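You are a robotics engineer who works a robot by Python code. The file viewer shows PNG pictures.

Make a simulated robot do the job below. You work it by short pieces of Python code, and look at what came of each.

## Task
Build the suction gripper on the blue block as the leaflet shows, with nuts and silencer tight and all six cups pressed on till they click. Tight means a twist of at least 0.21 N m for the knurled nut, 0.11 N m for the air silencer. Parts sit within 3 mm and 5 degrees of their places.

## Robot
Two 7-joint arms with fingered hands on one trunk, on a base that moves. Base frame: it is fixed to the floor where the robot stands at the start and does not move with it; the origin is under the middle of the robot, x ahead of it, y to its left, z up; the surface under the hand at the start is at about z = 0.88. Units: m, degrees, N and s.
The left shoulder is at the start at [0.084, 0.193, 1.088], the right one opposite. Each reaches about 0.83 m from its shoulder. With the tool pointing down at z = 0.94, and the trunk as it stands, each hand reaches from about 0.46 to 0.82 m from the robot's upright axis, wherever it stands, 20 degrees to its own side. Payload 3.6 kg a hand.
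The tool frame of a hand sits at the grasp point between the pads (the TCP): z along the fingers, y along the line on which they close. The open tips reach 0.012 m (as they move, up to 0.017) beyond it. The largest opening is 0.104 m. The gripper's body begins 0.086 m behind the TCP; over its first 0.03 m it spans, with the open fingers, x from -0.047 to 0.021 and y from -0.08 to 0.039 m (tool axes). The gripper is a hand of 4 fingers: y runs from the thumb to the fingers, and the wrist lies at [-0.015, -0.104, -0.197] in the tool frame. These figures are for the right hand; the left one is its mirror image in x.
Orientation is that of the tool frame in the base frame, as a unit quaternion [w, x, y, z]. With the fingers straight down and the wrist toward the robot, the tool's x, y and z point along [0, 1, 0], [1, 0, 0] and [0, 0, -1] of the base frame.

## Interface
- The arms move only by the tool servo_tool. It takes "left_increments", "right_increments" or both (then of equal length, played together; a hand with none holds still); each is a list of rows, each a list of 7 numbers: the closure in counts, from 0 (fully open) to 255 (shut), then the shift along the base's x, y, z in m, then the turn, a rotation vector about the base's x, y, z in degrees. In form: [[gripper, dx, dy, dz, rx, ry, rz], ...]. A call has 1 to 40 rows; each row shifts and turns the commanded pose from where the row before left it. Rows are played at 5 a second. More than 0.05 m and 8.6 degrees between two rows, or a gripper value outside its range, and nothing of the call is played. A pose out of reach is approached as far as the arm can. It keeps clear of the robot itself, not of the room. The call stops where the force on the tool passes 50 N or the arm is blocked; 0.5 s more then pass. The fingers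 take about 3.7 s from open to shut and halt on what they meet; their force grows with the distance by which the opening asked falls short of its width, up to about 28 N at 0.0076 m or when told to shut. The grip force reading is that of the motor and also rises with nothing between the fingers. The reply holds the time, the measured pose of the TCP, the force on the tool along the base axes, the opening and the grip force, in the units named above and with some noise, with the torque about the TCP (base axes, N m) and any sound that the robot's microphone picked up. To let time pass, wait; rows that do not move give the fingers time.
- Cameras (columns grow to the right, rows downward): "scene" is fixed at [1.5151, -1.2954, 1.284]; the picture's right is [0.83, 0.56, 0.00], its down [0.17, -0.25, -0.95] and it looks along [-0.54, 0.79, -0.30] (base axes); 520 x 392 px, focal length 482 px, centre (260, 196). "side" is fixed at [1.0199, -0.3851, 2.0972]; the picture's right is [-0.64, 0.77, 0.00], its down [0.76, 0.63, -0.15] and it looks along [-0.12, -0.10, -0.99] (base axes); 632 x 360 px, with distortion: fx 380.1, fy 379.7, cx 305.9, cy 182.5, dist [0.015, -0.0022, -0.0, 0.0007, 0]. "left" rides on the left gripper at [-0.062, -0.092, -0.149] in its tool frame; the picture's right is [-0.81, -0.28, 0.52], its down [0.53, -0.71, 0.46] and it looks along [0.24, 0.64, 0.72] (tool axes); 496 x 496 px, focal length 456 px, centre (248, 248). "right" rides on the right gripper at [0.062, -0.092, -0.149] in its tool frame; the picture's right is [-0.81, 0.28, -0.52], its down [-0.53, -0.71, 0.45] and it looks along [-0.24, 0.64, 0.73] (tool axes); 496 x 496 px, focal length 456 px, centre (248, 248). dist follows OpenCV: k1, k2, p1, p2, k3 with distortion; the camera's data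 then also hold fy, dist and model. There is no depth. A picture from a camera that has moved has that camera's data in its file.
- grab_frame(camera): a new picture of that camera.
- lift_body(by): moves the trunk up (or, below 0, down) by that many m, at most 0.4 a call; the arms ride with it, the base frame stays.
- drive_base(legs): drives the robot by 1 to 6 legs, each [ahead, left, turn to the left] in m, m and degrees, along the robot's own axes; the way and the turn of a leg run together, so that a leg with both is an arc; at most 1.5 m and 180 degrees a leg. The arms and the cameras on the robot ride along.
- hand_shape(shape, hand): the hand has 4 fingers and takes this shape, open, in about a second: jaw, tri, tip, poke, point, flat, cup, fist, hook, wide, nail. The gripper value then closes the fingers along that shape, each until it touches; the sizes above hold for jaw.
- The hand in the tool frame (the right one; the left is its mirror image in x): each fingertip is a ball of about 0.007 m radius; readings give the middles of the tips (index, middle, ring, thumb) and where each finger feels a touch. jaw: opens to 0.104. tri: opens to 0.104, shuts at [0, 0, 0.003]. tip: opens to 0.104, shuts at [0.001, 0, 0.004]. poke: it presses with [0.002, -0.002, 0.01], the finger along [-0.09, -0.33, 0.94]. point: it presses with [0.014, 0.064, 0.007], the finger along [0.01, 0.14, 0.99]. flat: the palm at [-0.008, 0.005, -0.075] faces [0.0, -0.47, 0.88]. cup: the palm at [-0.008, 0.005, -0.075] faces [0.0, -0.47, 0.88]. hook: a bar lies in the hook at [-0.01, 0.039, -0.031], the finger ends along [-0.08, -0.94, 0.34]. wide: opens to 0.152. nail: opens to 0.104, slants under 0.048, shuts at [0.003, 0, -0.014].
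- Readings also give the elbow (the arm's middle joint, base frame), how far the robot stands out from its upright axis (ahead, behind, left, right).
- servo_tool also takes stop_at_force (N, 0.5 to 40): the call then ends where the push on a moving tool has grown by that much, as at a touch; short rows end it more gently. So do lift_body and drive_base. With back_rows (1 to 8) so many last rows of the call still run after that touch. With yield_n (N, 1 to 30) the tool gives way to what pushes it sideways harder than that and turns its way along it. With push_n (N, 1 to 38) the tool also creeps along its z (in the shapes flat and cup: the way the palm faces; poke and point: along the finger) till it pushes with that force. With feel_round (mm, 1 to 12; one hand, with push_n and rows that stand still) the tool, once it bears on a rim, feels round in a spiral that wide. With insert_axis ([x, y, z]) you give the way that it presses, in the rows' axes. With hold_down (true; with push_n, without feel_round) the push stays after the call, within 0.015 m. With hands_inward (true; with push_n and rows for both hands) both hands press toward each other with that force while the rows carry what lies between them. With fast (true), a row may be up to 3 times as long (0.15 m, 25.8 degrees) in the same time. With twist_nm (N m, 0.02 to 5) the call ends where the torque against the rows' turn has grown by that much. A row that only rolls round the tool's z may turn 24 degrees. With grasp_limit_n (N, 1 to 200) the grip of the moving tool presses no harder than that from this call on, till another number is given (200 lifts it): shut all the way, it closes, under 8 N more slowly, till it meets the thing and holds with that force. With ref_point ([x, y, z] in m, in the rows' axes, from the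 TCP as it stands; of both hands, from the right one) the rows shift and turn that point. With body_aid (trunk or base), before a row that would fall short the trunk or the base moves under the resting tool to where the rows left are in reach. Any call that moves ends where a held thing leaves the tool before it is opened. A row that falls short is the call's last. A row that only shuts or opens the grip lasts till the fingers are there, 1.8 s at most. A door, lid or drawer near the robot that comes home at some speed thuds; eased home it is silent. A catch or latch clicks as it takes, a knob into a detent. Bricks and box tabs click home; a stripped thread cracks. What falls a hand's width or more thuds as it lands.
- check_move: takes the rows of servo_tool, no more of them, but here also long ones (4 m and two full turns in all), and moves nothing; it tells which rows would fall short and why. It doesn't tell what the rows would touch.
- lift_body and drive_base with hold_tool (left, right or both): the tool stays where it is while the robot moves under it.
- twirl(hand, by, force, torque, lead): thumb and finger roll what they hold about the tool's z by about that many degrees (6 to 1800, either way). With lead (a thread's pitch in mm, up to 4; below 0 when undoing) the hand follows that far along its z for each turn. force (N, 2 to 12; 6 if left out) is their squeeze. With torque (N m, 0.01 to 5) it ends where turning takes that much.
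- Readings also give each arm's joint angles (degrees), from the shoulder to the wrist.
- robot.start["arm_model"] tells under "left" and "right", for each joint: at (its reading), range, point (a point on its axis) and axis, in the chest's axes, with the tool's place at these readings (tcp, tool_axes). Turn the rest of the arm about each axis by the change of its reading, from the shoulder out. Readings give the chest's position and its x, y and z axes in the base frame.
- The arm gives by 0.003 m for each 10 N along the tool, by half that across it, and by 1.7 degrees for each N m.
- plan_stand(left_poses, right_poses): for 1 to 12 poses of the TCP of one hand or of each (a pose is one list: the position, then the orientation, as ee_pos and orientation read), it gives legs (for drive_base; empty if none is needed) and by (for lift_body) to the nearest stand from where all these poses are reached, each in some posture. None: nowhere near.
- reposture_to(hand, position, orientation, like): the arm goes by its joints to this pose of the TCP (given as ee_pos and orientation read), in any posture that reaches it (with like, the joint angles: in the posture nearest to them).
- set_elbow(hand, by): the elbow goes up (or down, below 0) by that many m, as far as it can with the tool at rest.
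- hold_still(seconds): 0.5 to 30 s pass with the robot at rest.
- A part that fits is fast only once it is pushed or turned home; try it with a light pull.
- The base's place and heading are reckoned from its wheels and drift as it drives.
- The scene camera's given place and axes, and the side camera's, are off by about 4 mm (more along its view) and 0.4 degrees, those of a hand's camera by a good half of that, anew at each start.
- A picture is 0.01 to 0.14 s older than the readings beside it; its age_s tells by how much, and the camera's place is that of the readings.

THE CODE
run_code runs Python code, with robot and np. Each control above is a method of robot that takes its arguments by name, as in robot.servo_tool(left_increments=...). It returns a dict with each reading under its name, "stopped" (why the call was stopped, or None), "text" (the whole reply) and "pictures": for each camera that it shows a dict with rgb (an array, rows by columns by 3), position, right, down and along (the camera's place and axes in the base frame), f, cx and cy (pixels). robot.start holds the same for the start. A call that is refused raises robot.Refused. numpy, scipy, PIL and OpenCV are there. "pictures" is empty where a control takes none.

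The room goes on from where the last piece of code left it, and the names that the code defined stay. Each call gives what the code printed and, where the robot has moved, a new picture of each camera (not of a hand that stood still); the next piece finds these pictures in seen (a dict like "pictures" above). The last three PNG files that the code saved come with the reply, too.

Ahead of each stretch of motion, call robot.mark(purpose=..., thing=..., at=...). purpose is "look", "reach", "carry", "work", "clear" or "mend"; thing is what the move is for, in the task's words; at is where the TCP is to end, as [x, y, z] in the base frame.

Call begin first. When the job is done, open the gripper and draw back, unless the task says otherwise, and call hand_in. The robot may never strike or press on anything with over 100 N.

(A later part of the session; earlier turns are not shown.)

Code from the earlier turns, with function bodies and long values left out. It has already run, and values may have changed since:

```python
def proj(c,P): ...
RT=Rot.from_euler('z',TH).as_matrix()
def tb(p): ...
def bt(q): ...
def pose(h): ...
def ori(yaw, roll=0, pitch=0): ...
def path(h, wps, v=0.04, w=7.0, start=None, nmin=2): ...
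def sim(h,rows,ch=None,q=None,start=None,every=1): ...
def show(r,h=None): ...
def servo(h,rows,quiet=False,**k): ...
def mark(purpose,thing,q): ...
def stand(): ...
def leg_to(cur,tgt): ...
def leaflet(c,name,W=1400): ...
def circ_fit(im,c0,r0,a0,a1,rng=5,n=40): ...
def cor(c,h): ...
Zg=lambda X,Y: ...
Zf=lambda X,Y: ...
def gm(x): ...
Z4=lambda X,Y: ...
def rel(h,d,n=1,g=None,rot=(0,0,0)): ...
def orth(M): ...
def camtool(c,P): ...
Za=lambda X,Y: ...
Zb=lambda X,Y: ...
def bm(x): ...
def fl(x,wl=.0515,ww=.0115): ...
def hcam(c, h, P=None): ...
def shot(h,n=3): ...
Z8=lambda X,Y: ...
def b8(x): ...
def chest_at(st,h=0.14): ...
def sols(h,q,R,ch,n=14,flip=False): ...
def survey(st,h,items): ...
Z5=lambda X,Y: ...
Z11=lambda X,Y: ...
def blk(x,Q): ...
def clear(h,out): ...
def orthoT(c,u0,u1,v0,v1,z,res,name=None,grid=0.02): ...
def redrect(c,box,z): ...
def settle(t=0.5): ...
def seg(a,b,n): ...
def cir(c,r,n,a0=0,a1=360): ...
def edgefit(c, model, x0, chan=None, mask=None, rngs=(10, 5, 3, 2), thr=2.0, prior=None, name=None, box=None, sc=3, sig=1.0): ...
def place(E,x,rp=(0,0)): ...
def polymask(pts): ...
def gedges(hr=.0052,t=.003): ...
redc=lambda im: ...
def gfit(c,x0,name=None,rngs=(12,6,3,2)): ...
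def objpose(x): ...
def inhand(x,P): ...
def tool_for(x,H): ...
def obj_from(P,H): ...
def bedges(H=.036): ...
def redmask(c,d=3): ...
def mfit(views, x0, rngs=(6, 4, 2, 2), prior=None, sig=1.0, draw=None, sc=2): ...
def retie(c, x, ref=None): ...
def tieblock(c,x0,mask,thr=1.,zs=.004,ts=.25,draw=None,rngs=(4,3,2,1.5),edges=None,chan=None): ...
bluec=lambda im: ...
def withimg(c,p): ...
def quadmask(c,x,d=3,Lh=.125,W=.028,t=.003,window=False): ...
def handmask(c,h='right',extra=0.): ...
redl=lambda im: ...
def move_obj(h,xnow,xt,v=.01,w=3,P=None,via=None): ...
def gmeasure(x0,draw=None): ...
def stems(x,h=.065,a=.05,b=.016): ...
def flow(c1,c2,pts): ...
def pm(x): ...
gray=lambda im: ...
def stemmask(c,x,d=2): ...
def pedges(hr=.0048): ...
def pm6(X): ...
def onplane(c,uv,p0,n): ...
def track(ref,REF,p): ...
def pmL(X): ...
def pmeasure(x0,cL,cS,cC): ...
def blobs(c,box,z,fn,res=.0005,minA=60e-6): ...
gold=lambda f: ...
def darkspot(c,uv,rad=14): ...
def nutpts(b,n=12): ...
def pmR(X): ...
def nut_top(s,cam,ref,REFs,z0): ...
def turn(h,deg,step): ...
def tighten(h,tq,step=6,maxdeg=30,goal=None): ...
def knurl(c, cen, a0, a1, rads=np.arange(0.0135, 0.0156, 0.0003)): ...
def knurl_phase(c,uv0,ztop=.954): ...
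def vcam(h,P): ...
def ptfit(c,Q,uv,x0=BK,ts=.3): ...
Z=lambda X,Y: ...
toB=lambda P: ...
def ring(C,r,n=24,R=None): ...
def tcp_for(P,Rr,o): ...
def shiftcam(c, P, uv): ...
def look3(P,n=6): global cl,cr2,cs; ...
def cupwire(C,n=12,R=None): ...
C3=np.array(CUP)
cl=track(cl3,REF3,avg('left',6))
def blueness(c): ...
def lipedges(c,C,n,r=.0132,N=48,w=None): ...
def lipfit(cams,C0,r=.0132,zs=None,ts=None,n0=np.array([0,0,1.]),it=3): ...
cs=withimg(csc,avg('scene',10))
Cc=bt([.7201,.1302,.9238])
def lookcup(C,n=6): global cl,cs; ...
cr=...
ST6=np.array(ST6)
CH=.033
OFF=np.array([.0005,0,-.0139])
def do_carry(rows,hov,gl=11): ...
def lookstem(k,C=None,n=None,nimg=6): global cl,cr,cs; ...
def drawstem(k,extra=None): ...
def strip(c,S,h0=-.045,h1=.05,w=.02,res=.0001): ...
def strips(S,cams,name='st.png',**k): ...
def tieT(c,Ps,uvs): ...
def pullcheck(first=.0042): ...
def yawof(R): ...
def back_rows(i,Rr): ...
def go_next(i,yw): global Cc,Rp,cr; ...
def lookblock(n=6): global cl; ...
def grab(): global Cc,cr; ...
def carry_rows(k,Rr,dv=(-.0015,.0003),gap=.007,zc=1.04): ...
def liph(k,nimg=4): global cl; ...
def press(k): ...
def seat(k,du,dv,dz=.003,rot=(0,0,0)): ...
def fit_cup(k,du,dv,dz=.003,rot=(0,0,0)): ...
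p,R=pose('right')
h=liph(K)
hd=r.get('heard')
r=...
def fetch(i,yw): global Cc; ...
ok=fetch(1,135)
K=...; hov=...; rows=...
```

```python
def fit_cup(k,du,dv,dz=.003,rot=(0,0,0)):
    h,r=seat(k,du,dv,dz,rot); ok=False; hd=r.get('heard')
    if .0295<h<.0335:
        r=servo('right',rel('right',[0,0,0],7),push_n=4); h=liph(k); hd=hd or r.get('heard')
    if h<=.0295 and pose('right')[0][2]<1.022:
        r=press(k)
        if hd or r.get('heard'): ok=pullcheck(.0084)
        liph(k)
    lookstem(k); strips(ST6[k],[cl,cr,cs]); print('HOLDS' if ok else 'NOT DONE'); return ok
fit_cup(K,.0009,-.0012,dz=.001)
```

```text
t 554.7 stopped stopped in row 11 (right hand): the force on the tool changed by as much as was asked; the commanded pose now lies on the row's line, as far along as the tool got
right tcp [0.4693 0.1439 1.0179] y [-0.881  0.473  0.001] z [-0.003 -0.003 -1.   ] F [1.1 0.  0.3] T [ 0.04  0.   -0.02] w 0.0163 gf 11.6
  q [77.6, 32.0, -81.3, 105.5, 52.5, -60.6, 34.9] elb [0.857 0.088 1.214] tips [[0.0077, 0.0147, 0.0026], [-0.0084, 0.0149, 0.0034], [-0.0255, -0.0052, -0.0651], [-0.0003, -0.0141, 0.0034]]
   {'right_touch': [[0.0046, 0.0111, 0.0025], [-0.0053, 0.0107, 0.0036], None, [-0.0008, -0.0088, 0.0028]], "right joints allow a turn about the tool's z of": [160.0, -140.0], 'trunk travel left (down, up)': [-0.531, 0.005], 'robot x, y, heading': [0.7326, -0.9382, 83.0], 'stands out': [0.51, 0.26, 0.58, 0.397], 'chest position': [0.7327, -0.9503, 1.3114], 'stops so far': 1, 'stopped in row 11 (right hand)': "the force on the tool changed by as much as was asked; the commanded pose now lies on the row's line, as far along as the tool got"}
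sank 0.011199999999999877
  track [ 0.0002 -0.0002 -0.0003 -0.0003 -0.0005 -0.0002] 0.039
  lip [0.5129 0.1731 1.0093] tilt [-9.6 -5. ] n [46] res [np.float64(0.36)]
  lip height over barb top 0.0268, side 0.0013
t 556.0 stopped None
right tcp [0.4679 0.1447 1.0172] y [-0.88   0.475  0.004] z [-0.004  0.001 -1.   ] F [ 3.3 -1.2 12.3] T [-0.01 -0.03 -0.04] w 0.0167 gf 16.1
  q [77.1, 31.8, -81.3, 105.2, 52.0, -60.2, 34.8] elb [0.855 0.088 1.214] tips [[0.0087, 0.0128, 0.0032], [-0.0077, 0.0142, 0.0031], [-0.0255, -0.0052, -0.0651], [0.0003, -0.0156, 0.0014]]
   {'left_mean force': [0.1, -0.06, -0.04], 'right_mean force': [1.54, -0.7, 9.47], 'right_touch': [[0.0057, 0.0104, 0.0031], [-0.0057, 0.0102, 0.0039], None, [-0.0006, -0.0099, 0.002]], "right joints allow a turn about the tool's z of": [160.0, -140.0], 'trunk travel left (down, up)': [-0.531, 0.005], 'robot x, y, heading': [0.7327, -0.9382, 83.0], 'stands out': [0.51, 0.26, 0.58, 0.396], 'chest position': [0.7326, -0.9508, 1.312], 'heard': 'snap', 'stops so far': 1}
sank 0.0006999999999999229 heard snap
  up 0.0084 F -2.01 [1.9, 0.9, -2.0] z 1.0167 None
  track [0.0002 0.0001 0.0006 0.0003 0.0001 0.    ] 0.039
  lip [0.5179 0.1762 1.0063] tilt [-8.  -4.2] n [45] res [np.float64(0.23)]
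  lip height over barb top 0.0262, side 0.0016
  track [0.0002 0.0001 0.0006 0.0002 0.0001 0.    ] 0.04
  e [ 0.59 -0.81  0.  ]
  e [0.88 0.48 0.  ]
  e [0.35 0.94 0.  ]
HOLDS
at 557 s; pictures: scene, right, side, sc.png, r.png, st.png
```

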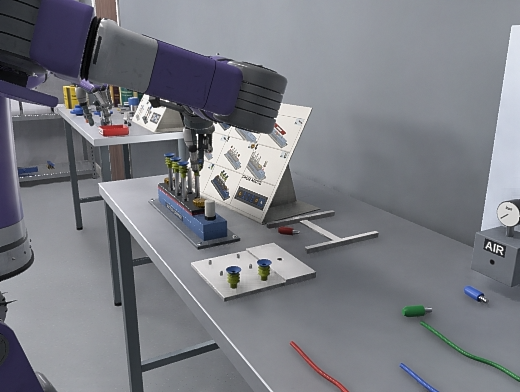

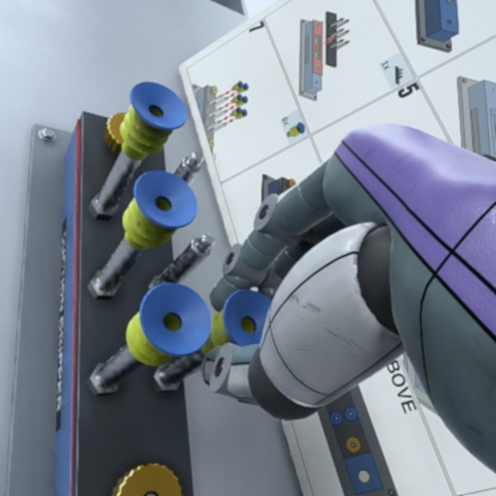

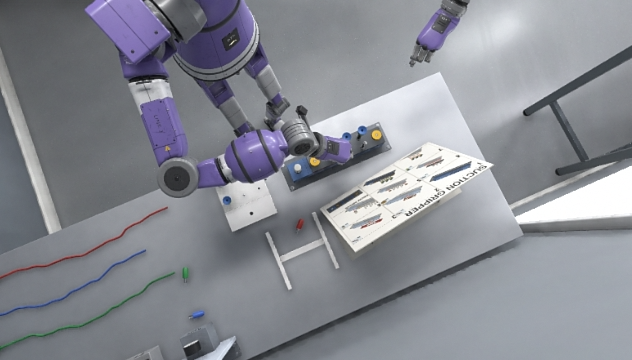

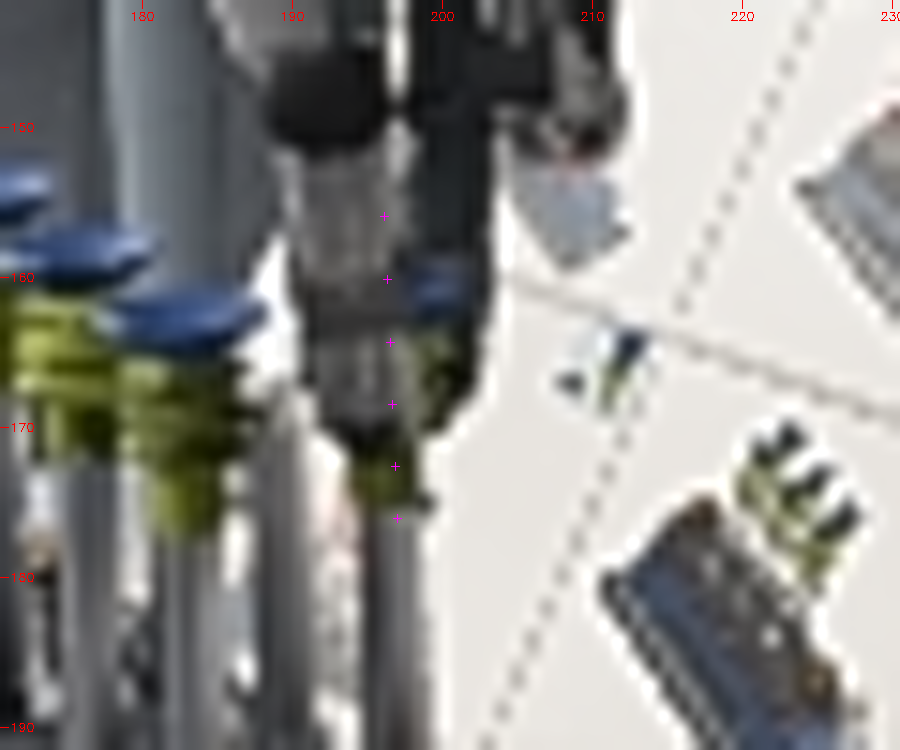

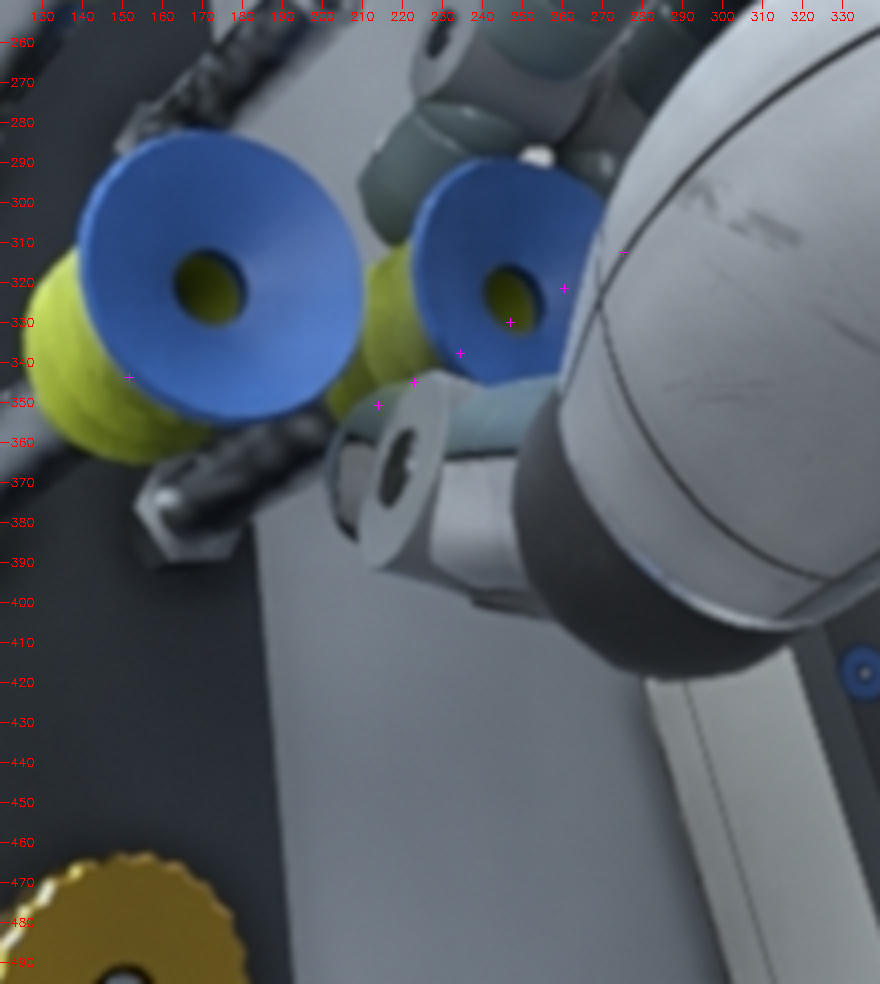

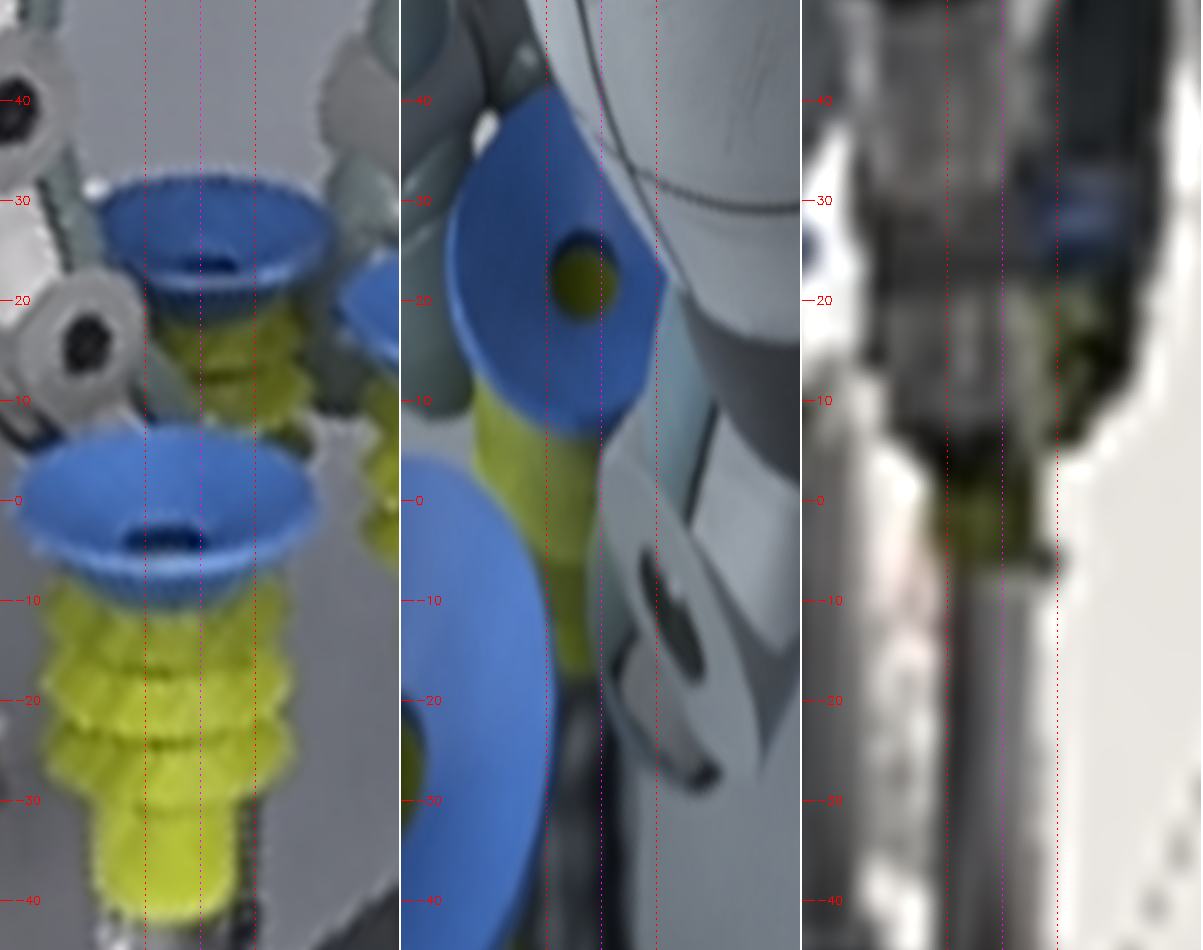

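```python
def carry_high(k,Rr,dv=(-.002,0),gap=.007):
    p,R=pose('right'); b=tb(p); hov=ST6[k]+RT@np.array([dv[0],dv[1],0])+[0,0,gap+CH]-Rr@OFF; hb=tb(hov); ym=ori((yawof(R)+2*yawof(Rr))/3)
    rows=rel('right',[0,0,.004],1)+rel('right',[0,0,.009],1)
    wps=[(p+[0,0,.026],R),(bt([b[0]-.025,b[1]+.008,.955]),ori(yawof(R)+4)),(bt([.65,(.125+b[1])/2+.018,1.015]),ym),(bt([.53,hb[1]+.003,1.06]),Rr),(bt([hb[0]+.022,hb[1]+.002,1.064]),Rr),(bt([hb[0]+.001,hb[1]+.001,1.05]),Rr),(hov,Rr)]
    return rows+path('right',wps,v=.03,start=(p+[0,0,.013],R)),hov
ok=fetch(5,120); print(ok)
if ok:
    K=3; rows,hov=carry_high(K,ori(148)); o=sim('right',rows,every=1); print(clear('right',o),robot.check_move(right_increments=rows)['text'])
lookblock()
```

```text
0.0359 [0.9, 0.3, 0.5] None
t 562.3 stopped None
right tcp [0.8226 0.1299 0.9432] y [-0.501  0.866  0.002] z [-0.003  0.001 -1.   ] F [ 0.4 -0.5 -0.5] T [ 0.01 -0.03  0.01] w 0.036 gf 0.1
  q [51.7, 90.5, -81.6, 128.6, 26.8, -34.7, 60.9] elb [ 1.101 -0.081  1.291] tips [[0.0088, 0.0247, 0.0039], [-0.0081, 0.0253, 0.0039], [-0.0251, -0.0066, -0.0561], [0.0, -0.0257, 0.0031]]
   {"right joints allow a turn about the tool's z of": [120.0, -10.0], 'trunk travel left (down, up)': [-0.531, 0.005], 'robot x, y, heading': [0.7326, -0.9382, 83.0], 'stands out': [0.459, 0.26, 0.58, 0.57], 'chest position': [0.7335, -0.9498, 1.3116], 'stops so far': 1}
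  lip [0.8229 0.1294 0.9237] tilt [0. 0.] n [48] res [np.float64(0.34)]
[-0.001  -0.0015 -0.0017]
  lip [0.8235 0.1314 0.9237] tilt [ 0. -0.] n [40] res [np.float64(0.49)]
in tool [ 0.0023 -0.0004 -0.0114] d [-0.0014 -0.001   0.    ] None
t 565.7 stopped None
right tcp [0.8259 0.1324 0.9125] y [-0.501  0.866  0.002] z [-0.003  0.001 -1.   ] F [ 0.3 -0.3  0. ] T [0. 0. 0.] w 0.0169 gf 7.2
  q [48.8, 86.9, -83.2, 124.2, 19.7, -32.6, 65.7] elb [ 1.093 -0.071  1.277] tips [[0.0096, 0.0143, 0.0041], [-0.0096, 0.013, 0.0039], [-0.0243, -0.0074, -0.062], [-0.0005, -0.017, 0.0018]]
   {'left_mean force': [-0.1, 0.04, 0.26], 'right_mean force': [0.09, 0.04, -0.14], 'right_touch': [[0.0065, 0.0099, 0.0041], [-0.0042, 0.0085, 0.0038], None, [0.0007, -0.0107, 0.0025]], "right joints allow a turn about the tool's z of": [130.0, -10.0], 'trunk travel left (down, up)': [-0.531, 0.005], 'robot x, y, heading': [0.7326, -0.9382, 83.0], 'stands out': [0.459, 0.26, 0.58, 0.568], 'chest position': [0.7334, -0.9498, 1.3116], 'stops so far': 1}
True
0 tcp [0.826 0.132 0.916] elb [ 1.096 -0.073  1.278] wr [0.892 0.049 1.113] [ 49.  87. -83. 125.  21. -33.  65.] 0.0001
1 tcp [0.826 0.132 0.926] elb [ 1.098 -0.075  1.283] wr [0.892 0.049 1.122] [ 50.  88. -82. 126.  23. -33.  63.] 0.0
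2 tcp [0.826 0.132 0.936] elb [ 1.1   -0.079  1.289] wr [0.892 0.049 1.133] [ 51.  90. -82. 127.  26. -34.  61.] 0.0
3 tcp [0.811 0.138 0.95 ] elb [ 1.098 -0.074  1.286] wr [0.88  0.058 1.148] [ 53.  88. -80. 128.  33. -36.  54.] 0.0
4 tcp [0.785 0.142 0.963] elb [ 1.091 -0.062  1.276] wr [0.858 0.066 1.16 ] [ 55.  85. -78. 129.  38. -40.  49.] 0.0
5 tcp [0.759 0.144 0.975] elb [ 1.082 -0.048  1.267] wr [0.835 0.071 1.172] [ 57.  82. -77. 129.  41. -44.  46.] 0.0
6 tcp [0.732 0.145 0.985] elb [ 1.07  -0.033  1.256] wr [0.812 0.076 1.182] [ 60.  78. -75. 130.  43. -48.  44.] 0.0
7 tcp [0.705 0.146 0.995] elb [ 1.055 -0.016  1.246] wr [0.787 0.08  1.192] [ 62.  73. -75. 129.  45. -51.  42.] 0.0
8 tcp [0.677 0.146 1.005] elb [1.038 0.001 1.237] wr [0.763 0.085 1.202] [ 64.  69. -74. 128.  47. -55.  41.] 0.0
9 tcp [0.65  0.147 1.015] elb [1.019 0.018 1.23 ] wr [0.739 0.089 1.212] [ 67.  64. -74. 127.  49. -58.  40.] 0.0
10 tcp [0.623 0.147 1.027] elb [0.997 0.034 1.226] wr [0.714 0.092 1.224] [ 69.  59. -73. 126.  51. -61.  39.] 0.0
11 tcp [0.597 0.147 1.039] elb [0.975 0.049 1.224] wr [0.689 0.096 1.236] [ 72.  54. -73. 124.  53. -64.  38.] 0.0
12 tcp [0.57  0.147 1.05 ] elb [0.95  0.063 1.224] wr [0.664 0.099 1.248] [ 74.  49. -73. 121.  54. -66.  37.] 0.0
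13 tcp [0.543 0.147 1.058] elb [0.925 0.074 1.223] wr [0.639 0.103 1.255] [ 76.  44. -73. 118.  55. -67.  36.] 0.0
14 tcp [0.515 0.147 1.061] elb [0.898 0.083 1.222] wr [0.611 0.104 1.258] [ 77.  39. -74. 114.  55. -68.  36.] 0.0
15 tcp [0.485 0.147 1.063] elb [0.868 0.089 1.22 ] wr [0.582 0.104 1.26 ] [ 78.  34. -74. 110.  54. -69.  37.] 0.0
16 tcp [0.456 0.146 1.064] elb [0.839 0.093 1.22 ] wr [0.553 0.104 1.261] [ 79.  28. -75. 106.  53. -70.  38.] 0.0
17 tcp [0.428 0.146 1.059] elb [0.812 0.093 1.218] wr [0.525 0.103 1.257] [ 79.  23. -76. 101.  52. -69.  38.] 0.0
18 tcp [0.419 0.145 1.041] elb [0.804 0.09  1.209] wr [0.516 0.102 1.238] [ 78.  22. -77.  99.  50. -68.  38.] 0.0
19 tcp [0.419 0.144 1.029] elb [0.804 0.088 1.203] wr [0.516 0.102 1.226] [ 77.  22. -78.  98.  48. -66.  38.] 0.0
(np.float64(0.134), 19, 'knuck') every row is in reach
right fingertips at the last pose, as now bent (base frame): [[0.716, -0.456, 1.023], [0.732, -0.448, 1.023], [0.755, -0.456, 1.089], [0.739, -0.477, 1.025]]
  track [ 0.0002 -0.0003 -0.0001  0.0001 -0.0001  0.0001] 0.034
at 566 s; pictures: scene, right, side, r.png, l.png
```

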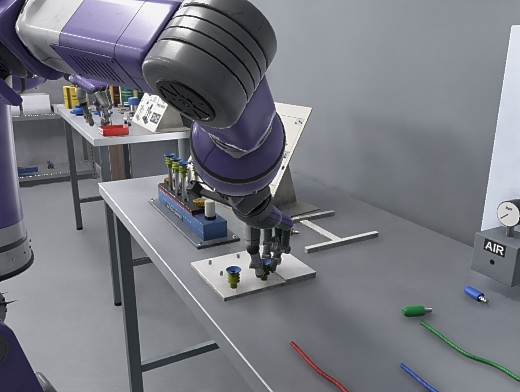

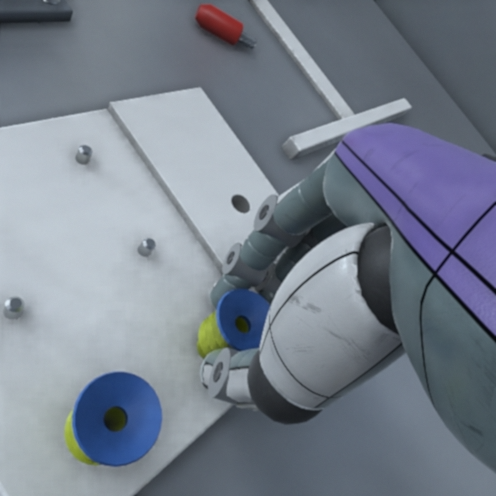

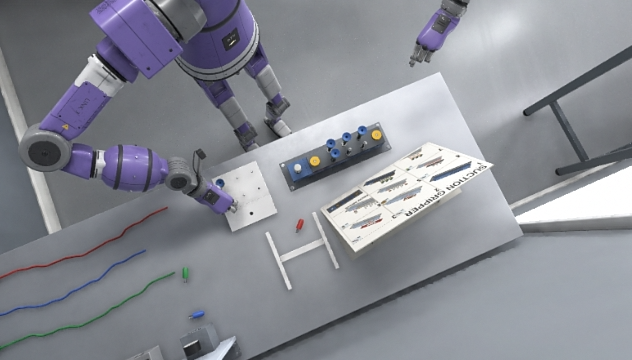

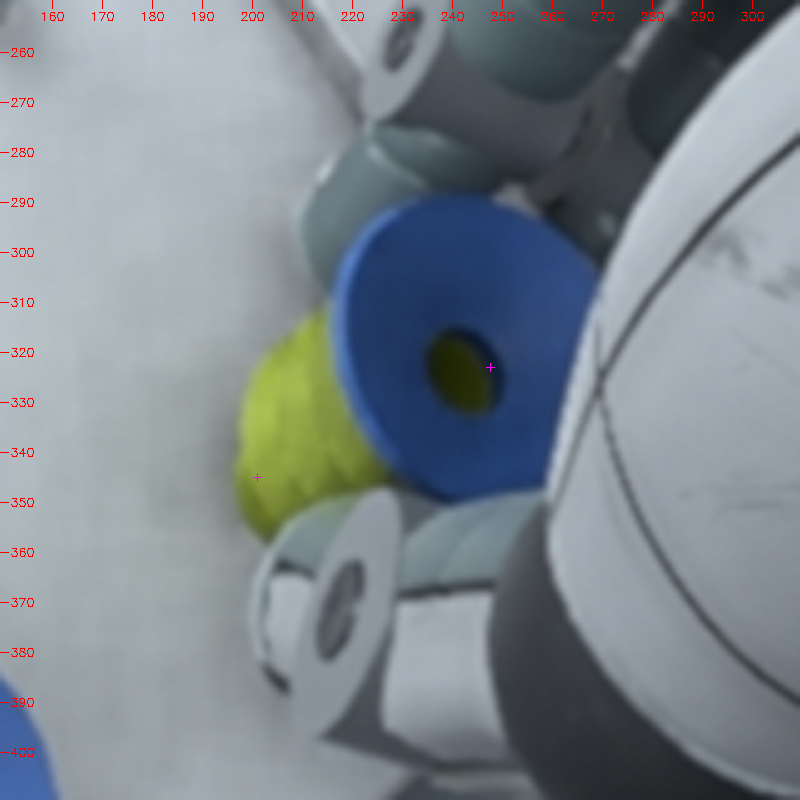

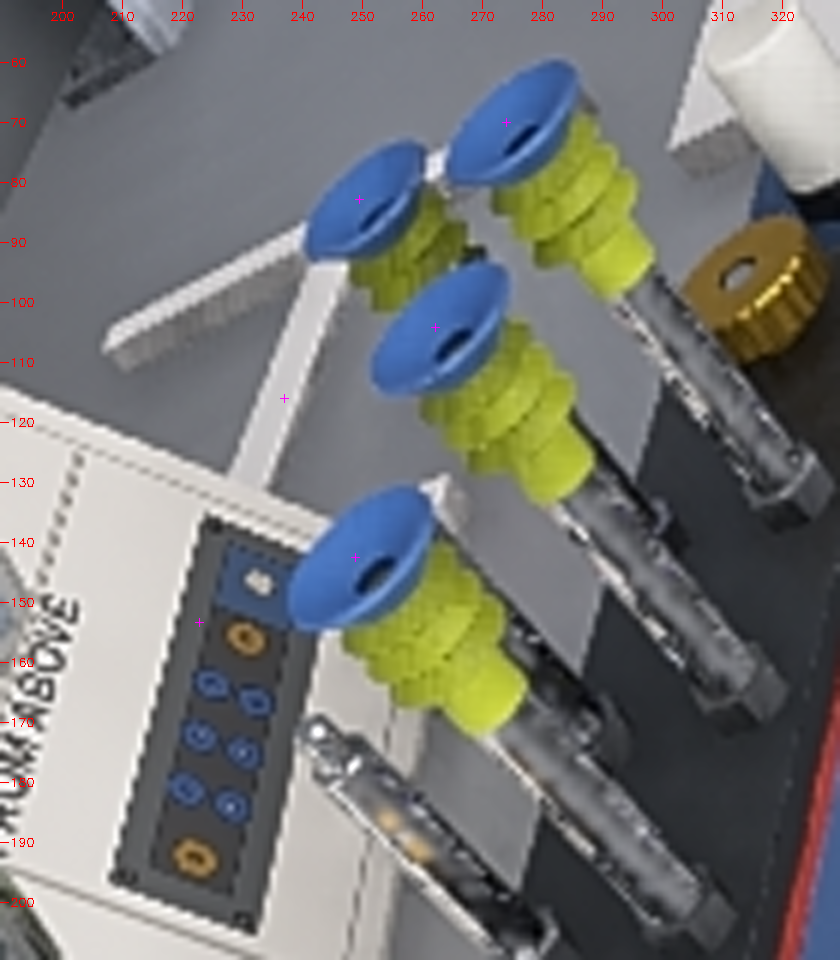

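```python
def soften(rows,n=2):
    out=rows[:-n]
    for r in rows[-n:]: out+=[[r[0]]+[a/2 for a in r[1:]]]*2
    return out
OFF0=OFF.copy(); OFF=np.array([.0018,0,-.013])
rows,hov=carry_high(K,ori(148),dv=(-.002,.0003),gap=.008); rows=soften(rows); OFF=OFF0.copy()
if do_carry(rows,hov):
    lookstem(K); strips(ST6[K],[cl,cr,cs]); lookblock(3)
```

```text
[-0.3, -0.5, -0.4] 0.0153 None
t 571.1 stopped None
right tcp [0.4174 0.1436 1.0304] y [-0.845  0.534 -0.001] z [ 0.001  0.001 -1.   ] F [-0.6 -0.1  0.5] T [ 0.   -0.04  0.  ] w 0.0147 gf 11.4
  q [78.8, 22.1, -80.4, 98.4, 49.3, -65.0, 40.4] elb [0.801 0.092 1.213] tips [[0.0096, 0.0143, 0.0041], [-0.0091, 0.0125, 0.0047], [-0.0261, -0.0034, -0.0658], [-0.0005, -0.017, 0.0018]]
   {'right_touch': [[0.0073, 0.0104, 0.0042], [-0.0055, 0.0078, 0.004], None, [0.0009, -0.0097, 0.0035]], "right joints allow a turn about the tool's z of": [130.0, -100.0], 'trunk travel left (down, up)': [-0.531, 0.005], 'robot x, y, heading': [0.7326, -0.9382, 83.0], 'stands out': [0.526, 0.26, 0.58, 0.346], 'chest position': [0.7334, -0.95, 1.3118], 'stops so far': 1}
  track [-0.     -0.0001 -0.     -0.0002  0.0001 -0.0001] 0.025
  e [ 0.65 -0.76  0.  ]
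  e [0.92 0.4  0.  ]
  e [0.33 0.94 0.  ]
  track [-0.     -0.0001 -0.     -0.0003  0.     -0.0001] 0.026
at 571 s; pictures: scene, right, side, r.png, st.png, l.png
```

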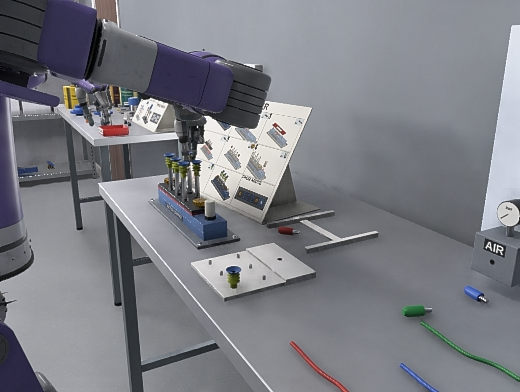

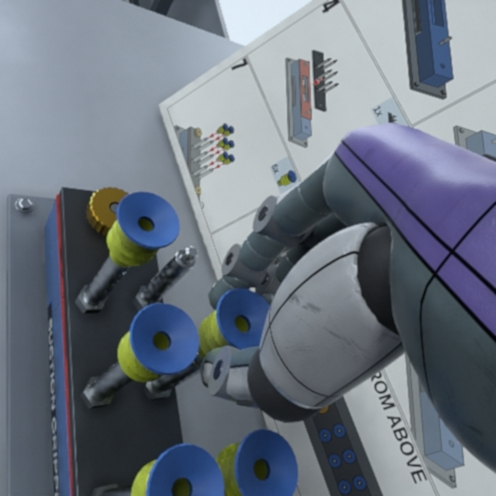

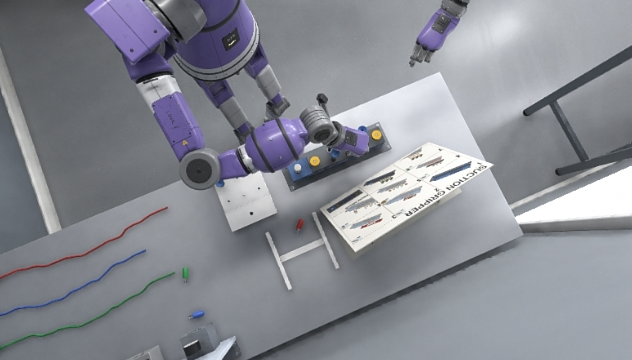

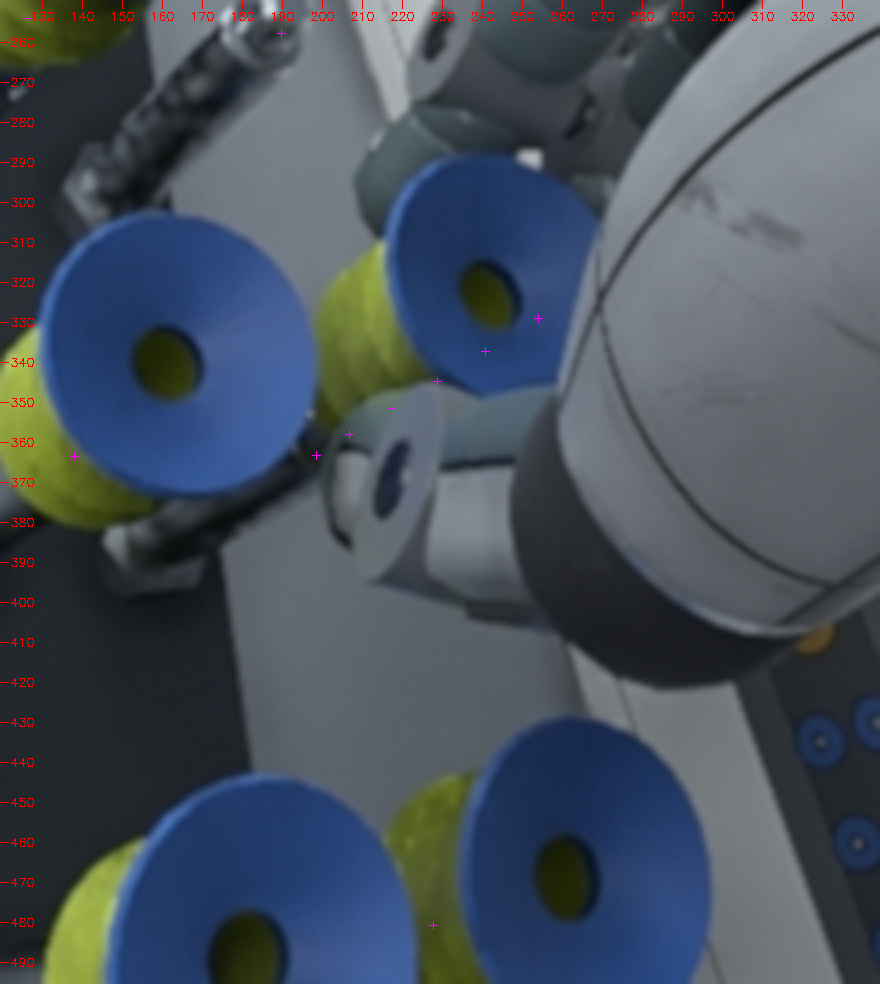

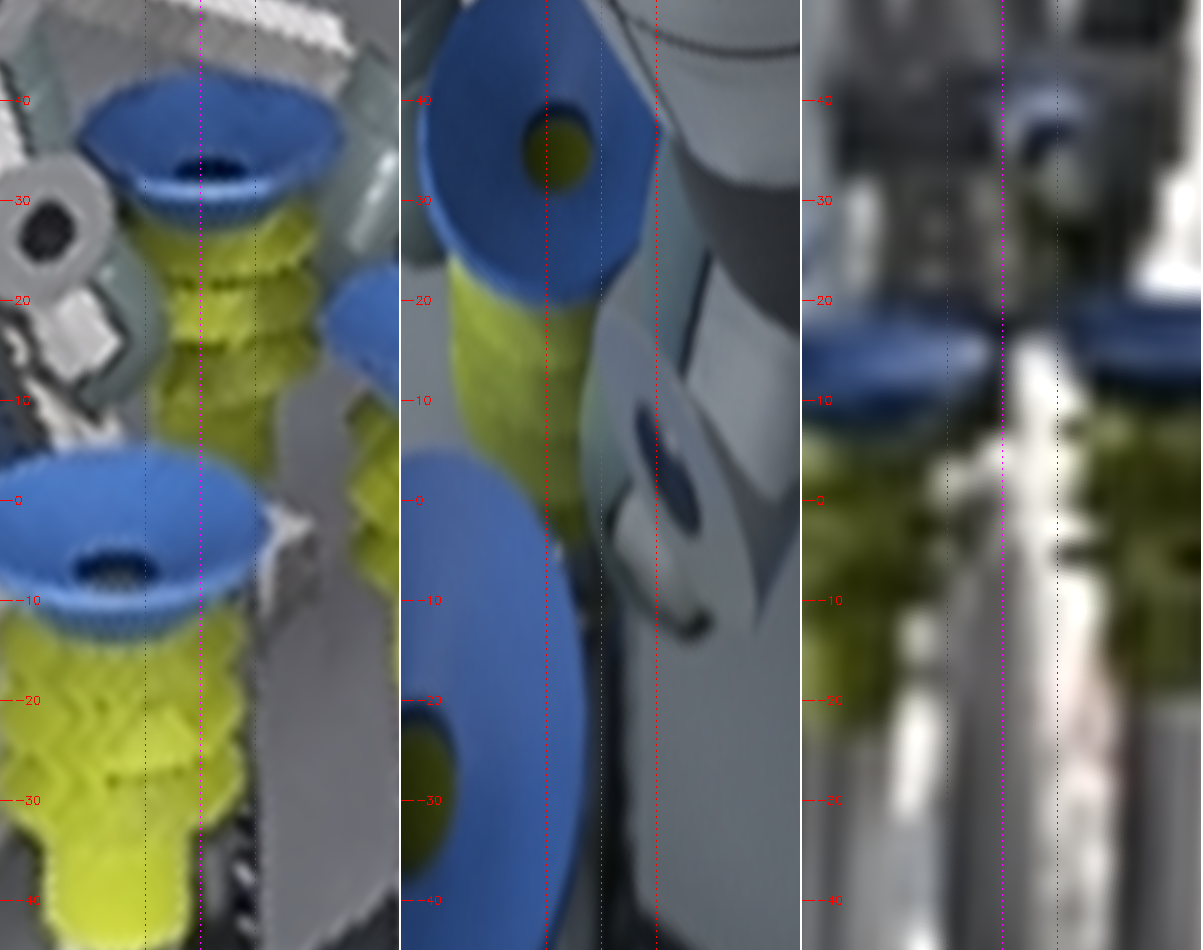

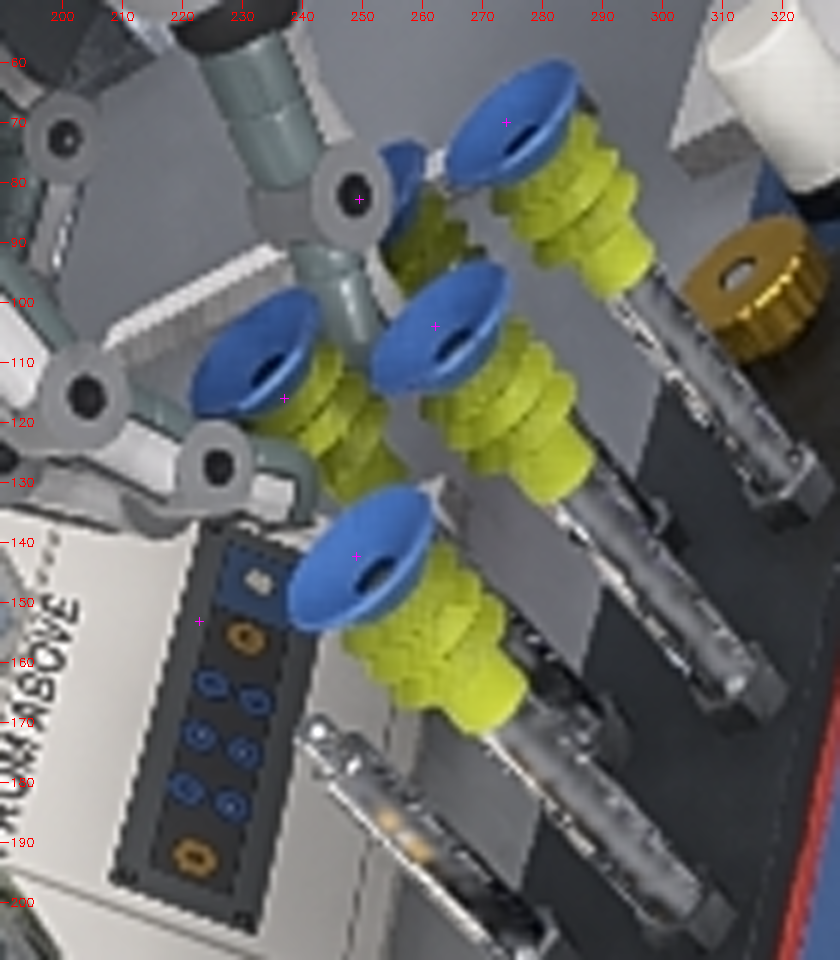

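```python
def tiecups(c,ks):
    Ps=[];uv=[]
    for k in ks:
        P=ST6[k]+[0,0,.0268]; C,n,Es=lipfit([c],P,ts=.002,zs=.00005,it=4); print(k,((C-P)@RT).round(4)); Ps.append(P); uv.append(proj(c,C[None])[0])
    return tieT(c,Ps,uv)
crt=tiecups(cr,[0,2,5]); strips(ST6[K],[cl,crt,cs])
p,R=pose('right'); C,n,Es=lipfit([crt,cl],p+R@np.array([.0018,0,-.012]),ts=.01); print((C-ST6[K])@RT)
```

```text
lip [0.368  0.1123 1.0296] tilt [ 0. -0.] n [48] res [np.float64(0.63)]
0 [-0.003   0.0009  0.    ]
  lip [0.4191 0.113  1.0296] tilt [ 0. -0.] n [48] res [np.float64(0.96)]
2 [-0.0019  0.0013  0.    ]
  lip [0.4688 0.1455 1.0296] tilt [-0. -0.] n [33] res [np.float64(0.35)]
5 [-0.002   0.0015  0.    ]
  tie [ 0.002  -0.0006 -0.0012] 0.97
  e [ 0.65 -0.76  0.  ]
  e [0.91 0.41 0.  ]
  e [0.33 0.94 0.  ]
  lip [0.4183 0.1407 1.0408] tilt [-4.1 -2.1] n [38, 48] res [np.float64(0.85), np.float64(0.32)]
[-0.0026 -0.003   0.038 ]
at 571 s; pictures: st.png
```

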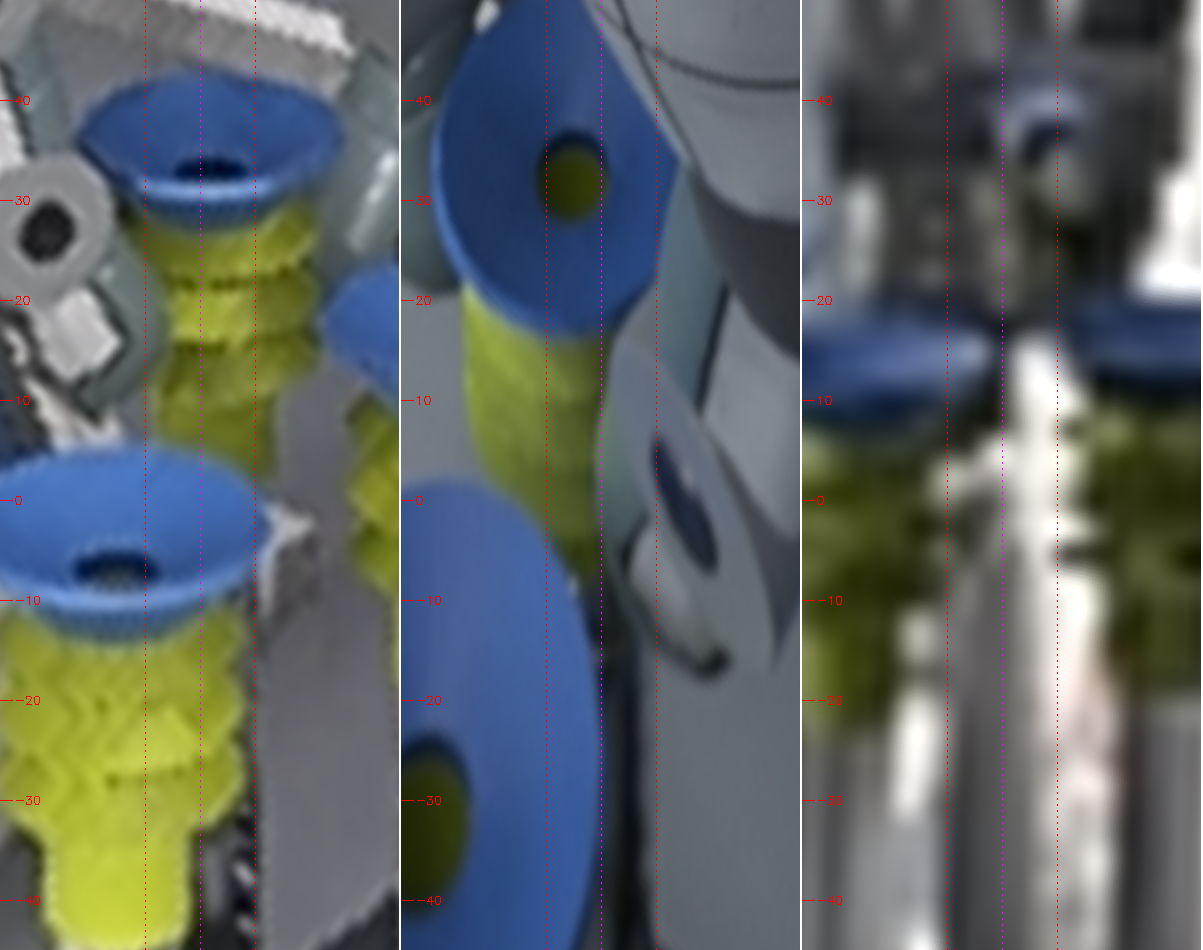

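```python
p,R=pose('right'); d=np.array([.0018,.0027,-.002]); mark('carry','cup',p+RT@d)
r=servo('right',rel('right',d,2))
lookstem(K); crt=tiecups(cr,[0,2,5]); strips(ST6[K],[cl,crt,cs])
p,R=pose('right'); C,n,Es=lipfit([crt,cl],p+R@np.array([.0018,0,-.012]),ts=.01); print((C-ST6[K])@RT)
```

```text
t 571.8 stopped None
right tcp [0.4191 0.1456 1.0271] y [-0.845  0.534  0.001] z [ 0.     0.003 -1.   ] F [-0.3 -0.6 -0.1] T [0.02 0.   0.01] w 0.0147 gf 10.6
  q [78.6, 22.4, -80.4, 98.0, 49.4, -64.5, 39.8] elb [0.806 0.095 1.215] tips [[0.0096, 0.0143, 0.0041], [-0.0091, 0.0125, 0.0047], [-0.0261, -0.0034, -0.0658], [-0.0005, -0.017, 0.0018]]
   {'right_touch': [[0.0067, 0.0099, 0.0042], [-0.0057, 0.0084, 0.0029], None, [0.0, -0.0103, 0.0039]], "right joints allow a turn about the tool's z of": [130.0, -100.0], 'trunk travel left (down, up)': [-0.531, 0.005], 'robot x, y, heading': [0.7327, -0.9382, 83.0], 'stands out': [0.529, 0.26, 0.58, 0.348], 'chest position': [0.7334, -0.95, 1.3118], 'stops so far': 1}
  track [ 0.0002 -0.0002 -0.0002  0.     -0.0001  0.0002] 0.032
  lip [0.369  0.1104 1.0296] tilt [ 0. -0.] n [48] res [np.float64(0.44)]
0 [-0.0021 -0.001   0.    ]
  lip [0.4195 0.1111 1.0296] tilt [ 0. -0.] n [48] res [np.float64(0.61)]
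2 [-0.0015 -0.0006  0.    ]
  lip [0.469  0.1434 1.0296] tilt [-0. -0.] n [34] res [np.float64(0.45)]
5 [-0.0018 -0.0006  0.    ]
  tie [ 0.0017  0.0009 -0.0003] 0.71
  e [ 0.65 -0.76  0.  ]
  e [0.9  0.44 0.  ]
  e [0.33 0.94 0.  ]
  lip [0.4199 0.1439 1.0389] tilt [-4.2 -2.2] n [37, 48] res [np.float64(0.76), np.float64(0.31)]
[-0.0009  0.0002  0.0361]
at 572 s; pictures: scene, right, side, sc.png, r.png, st.png
```

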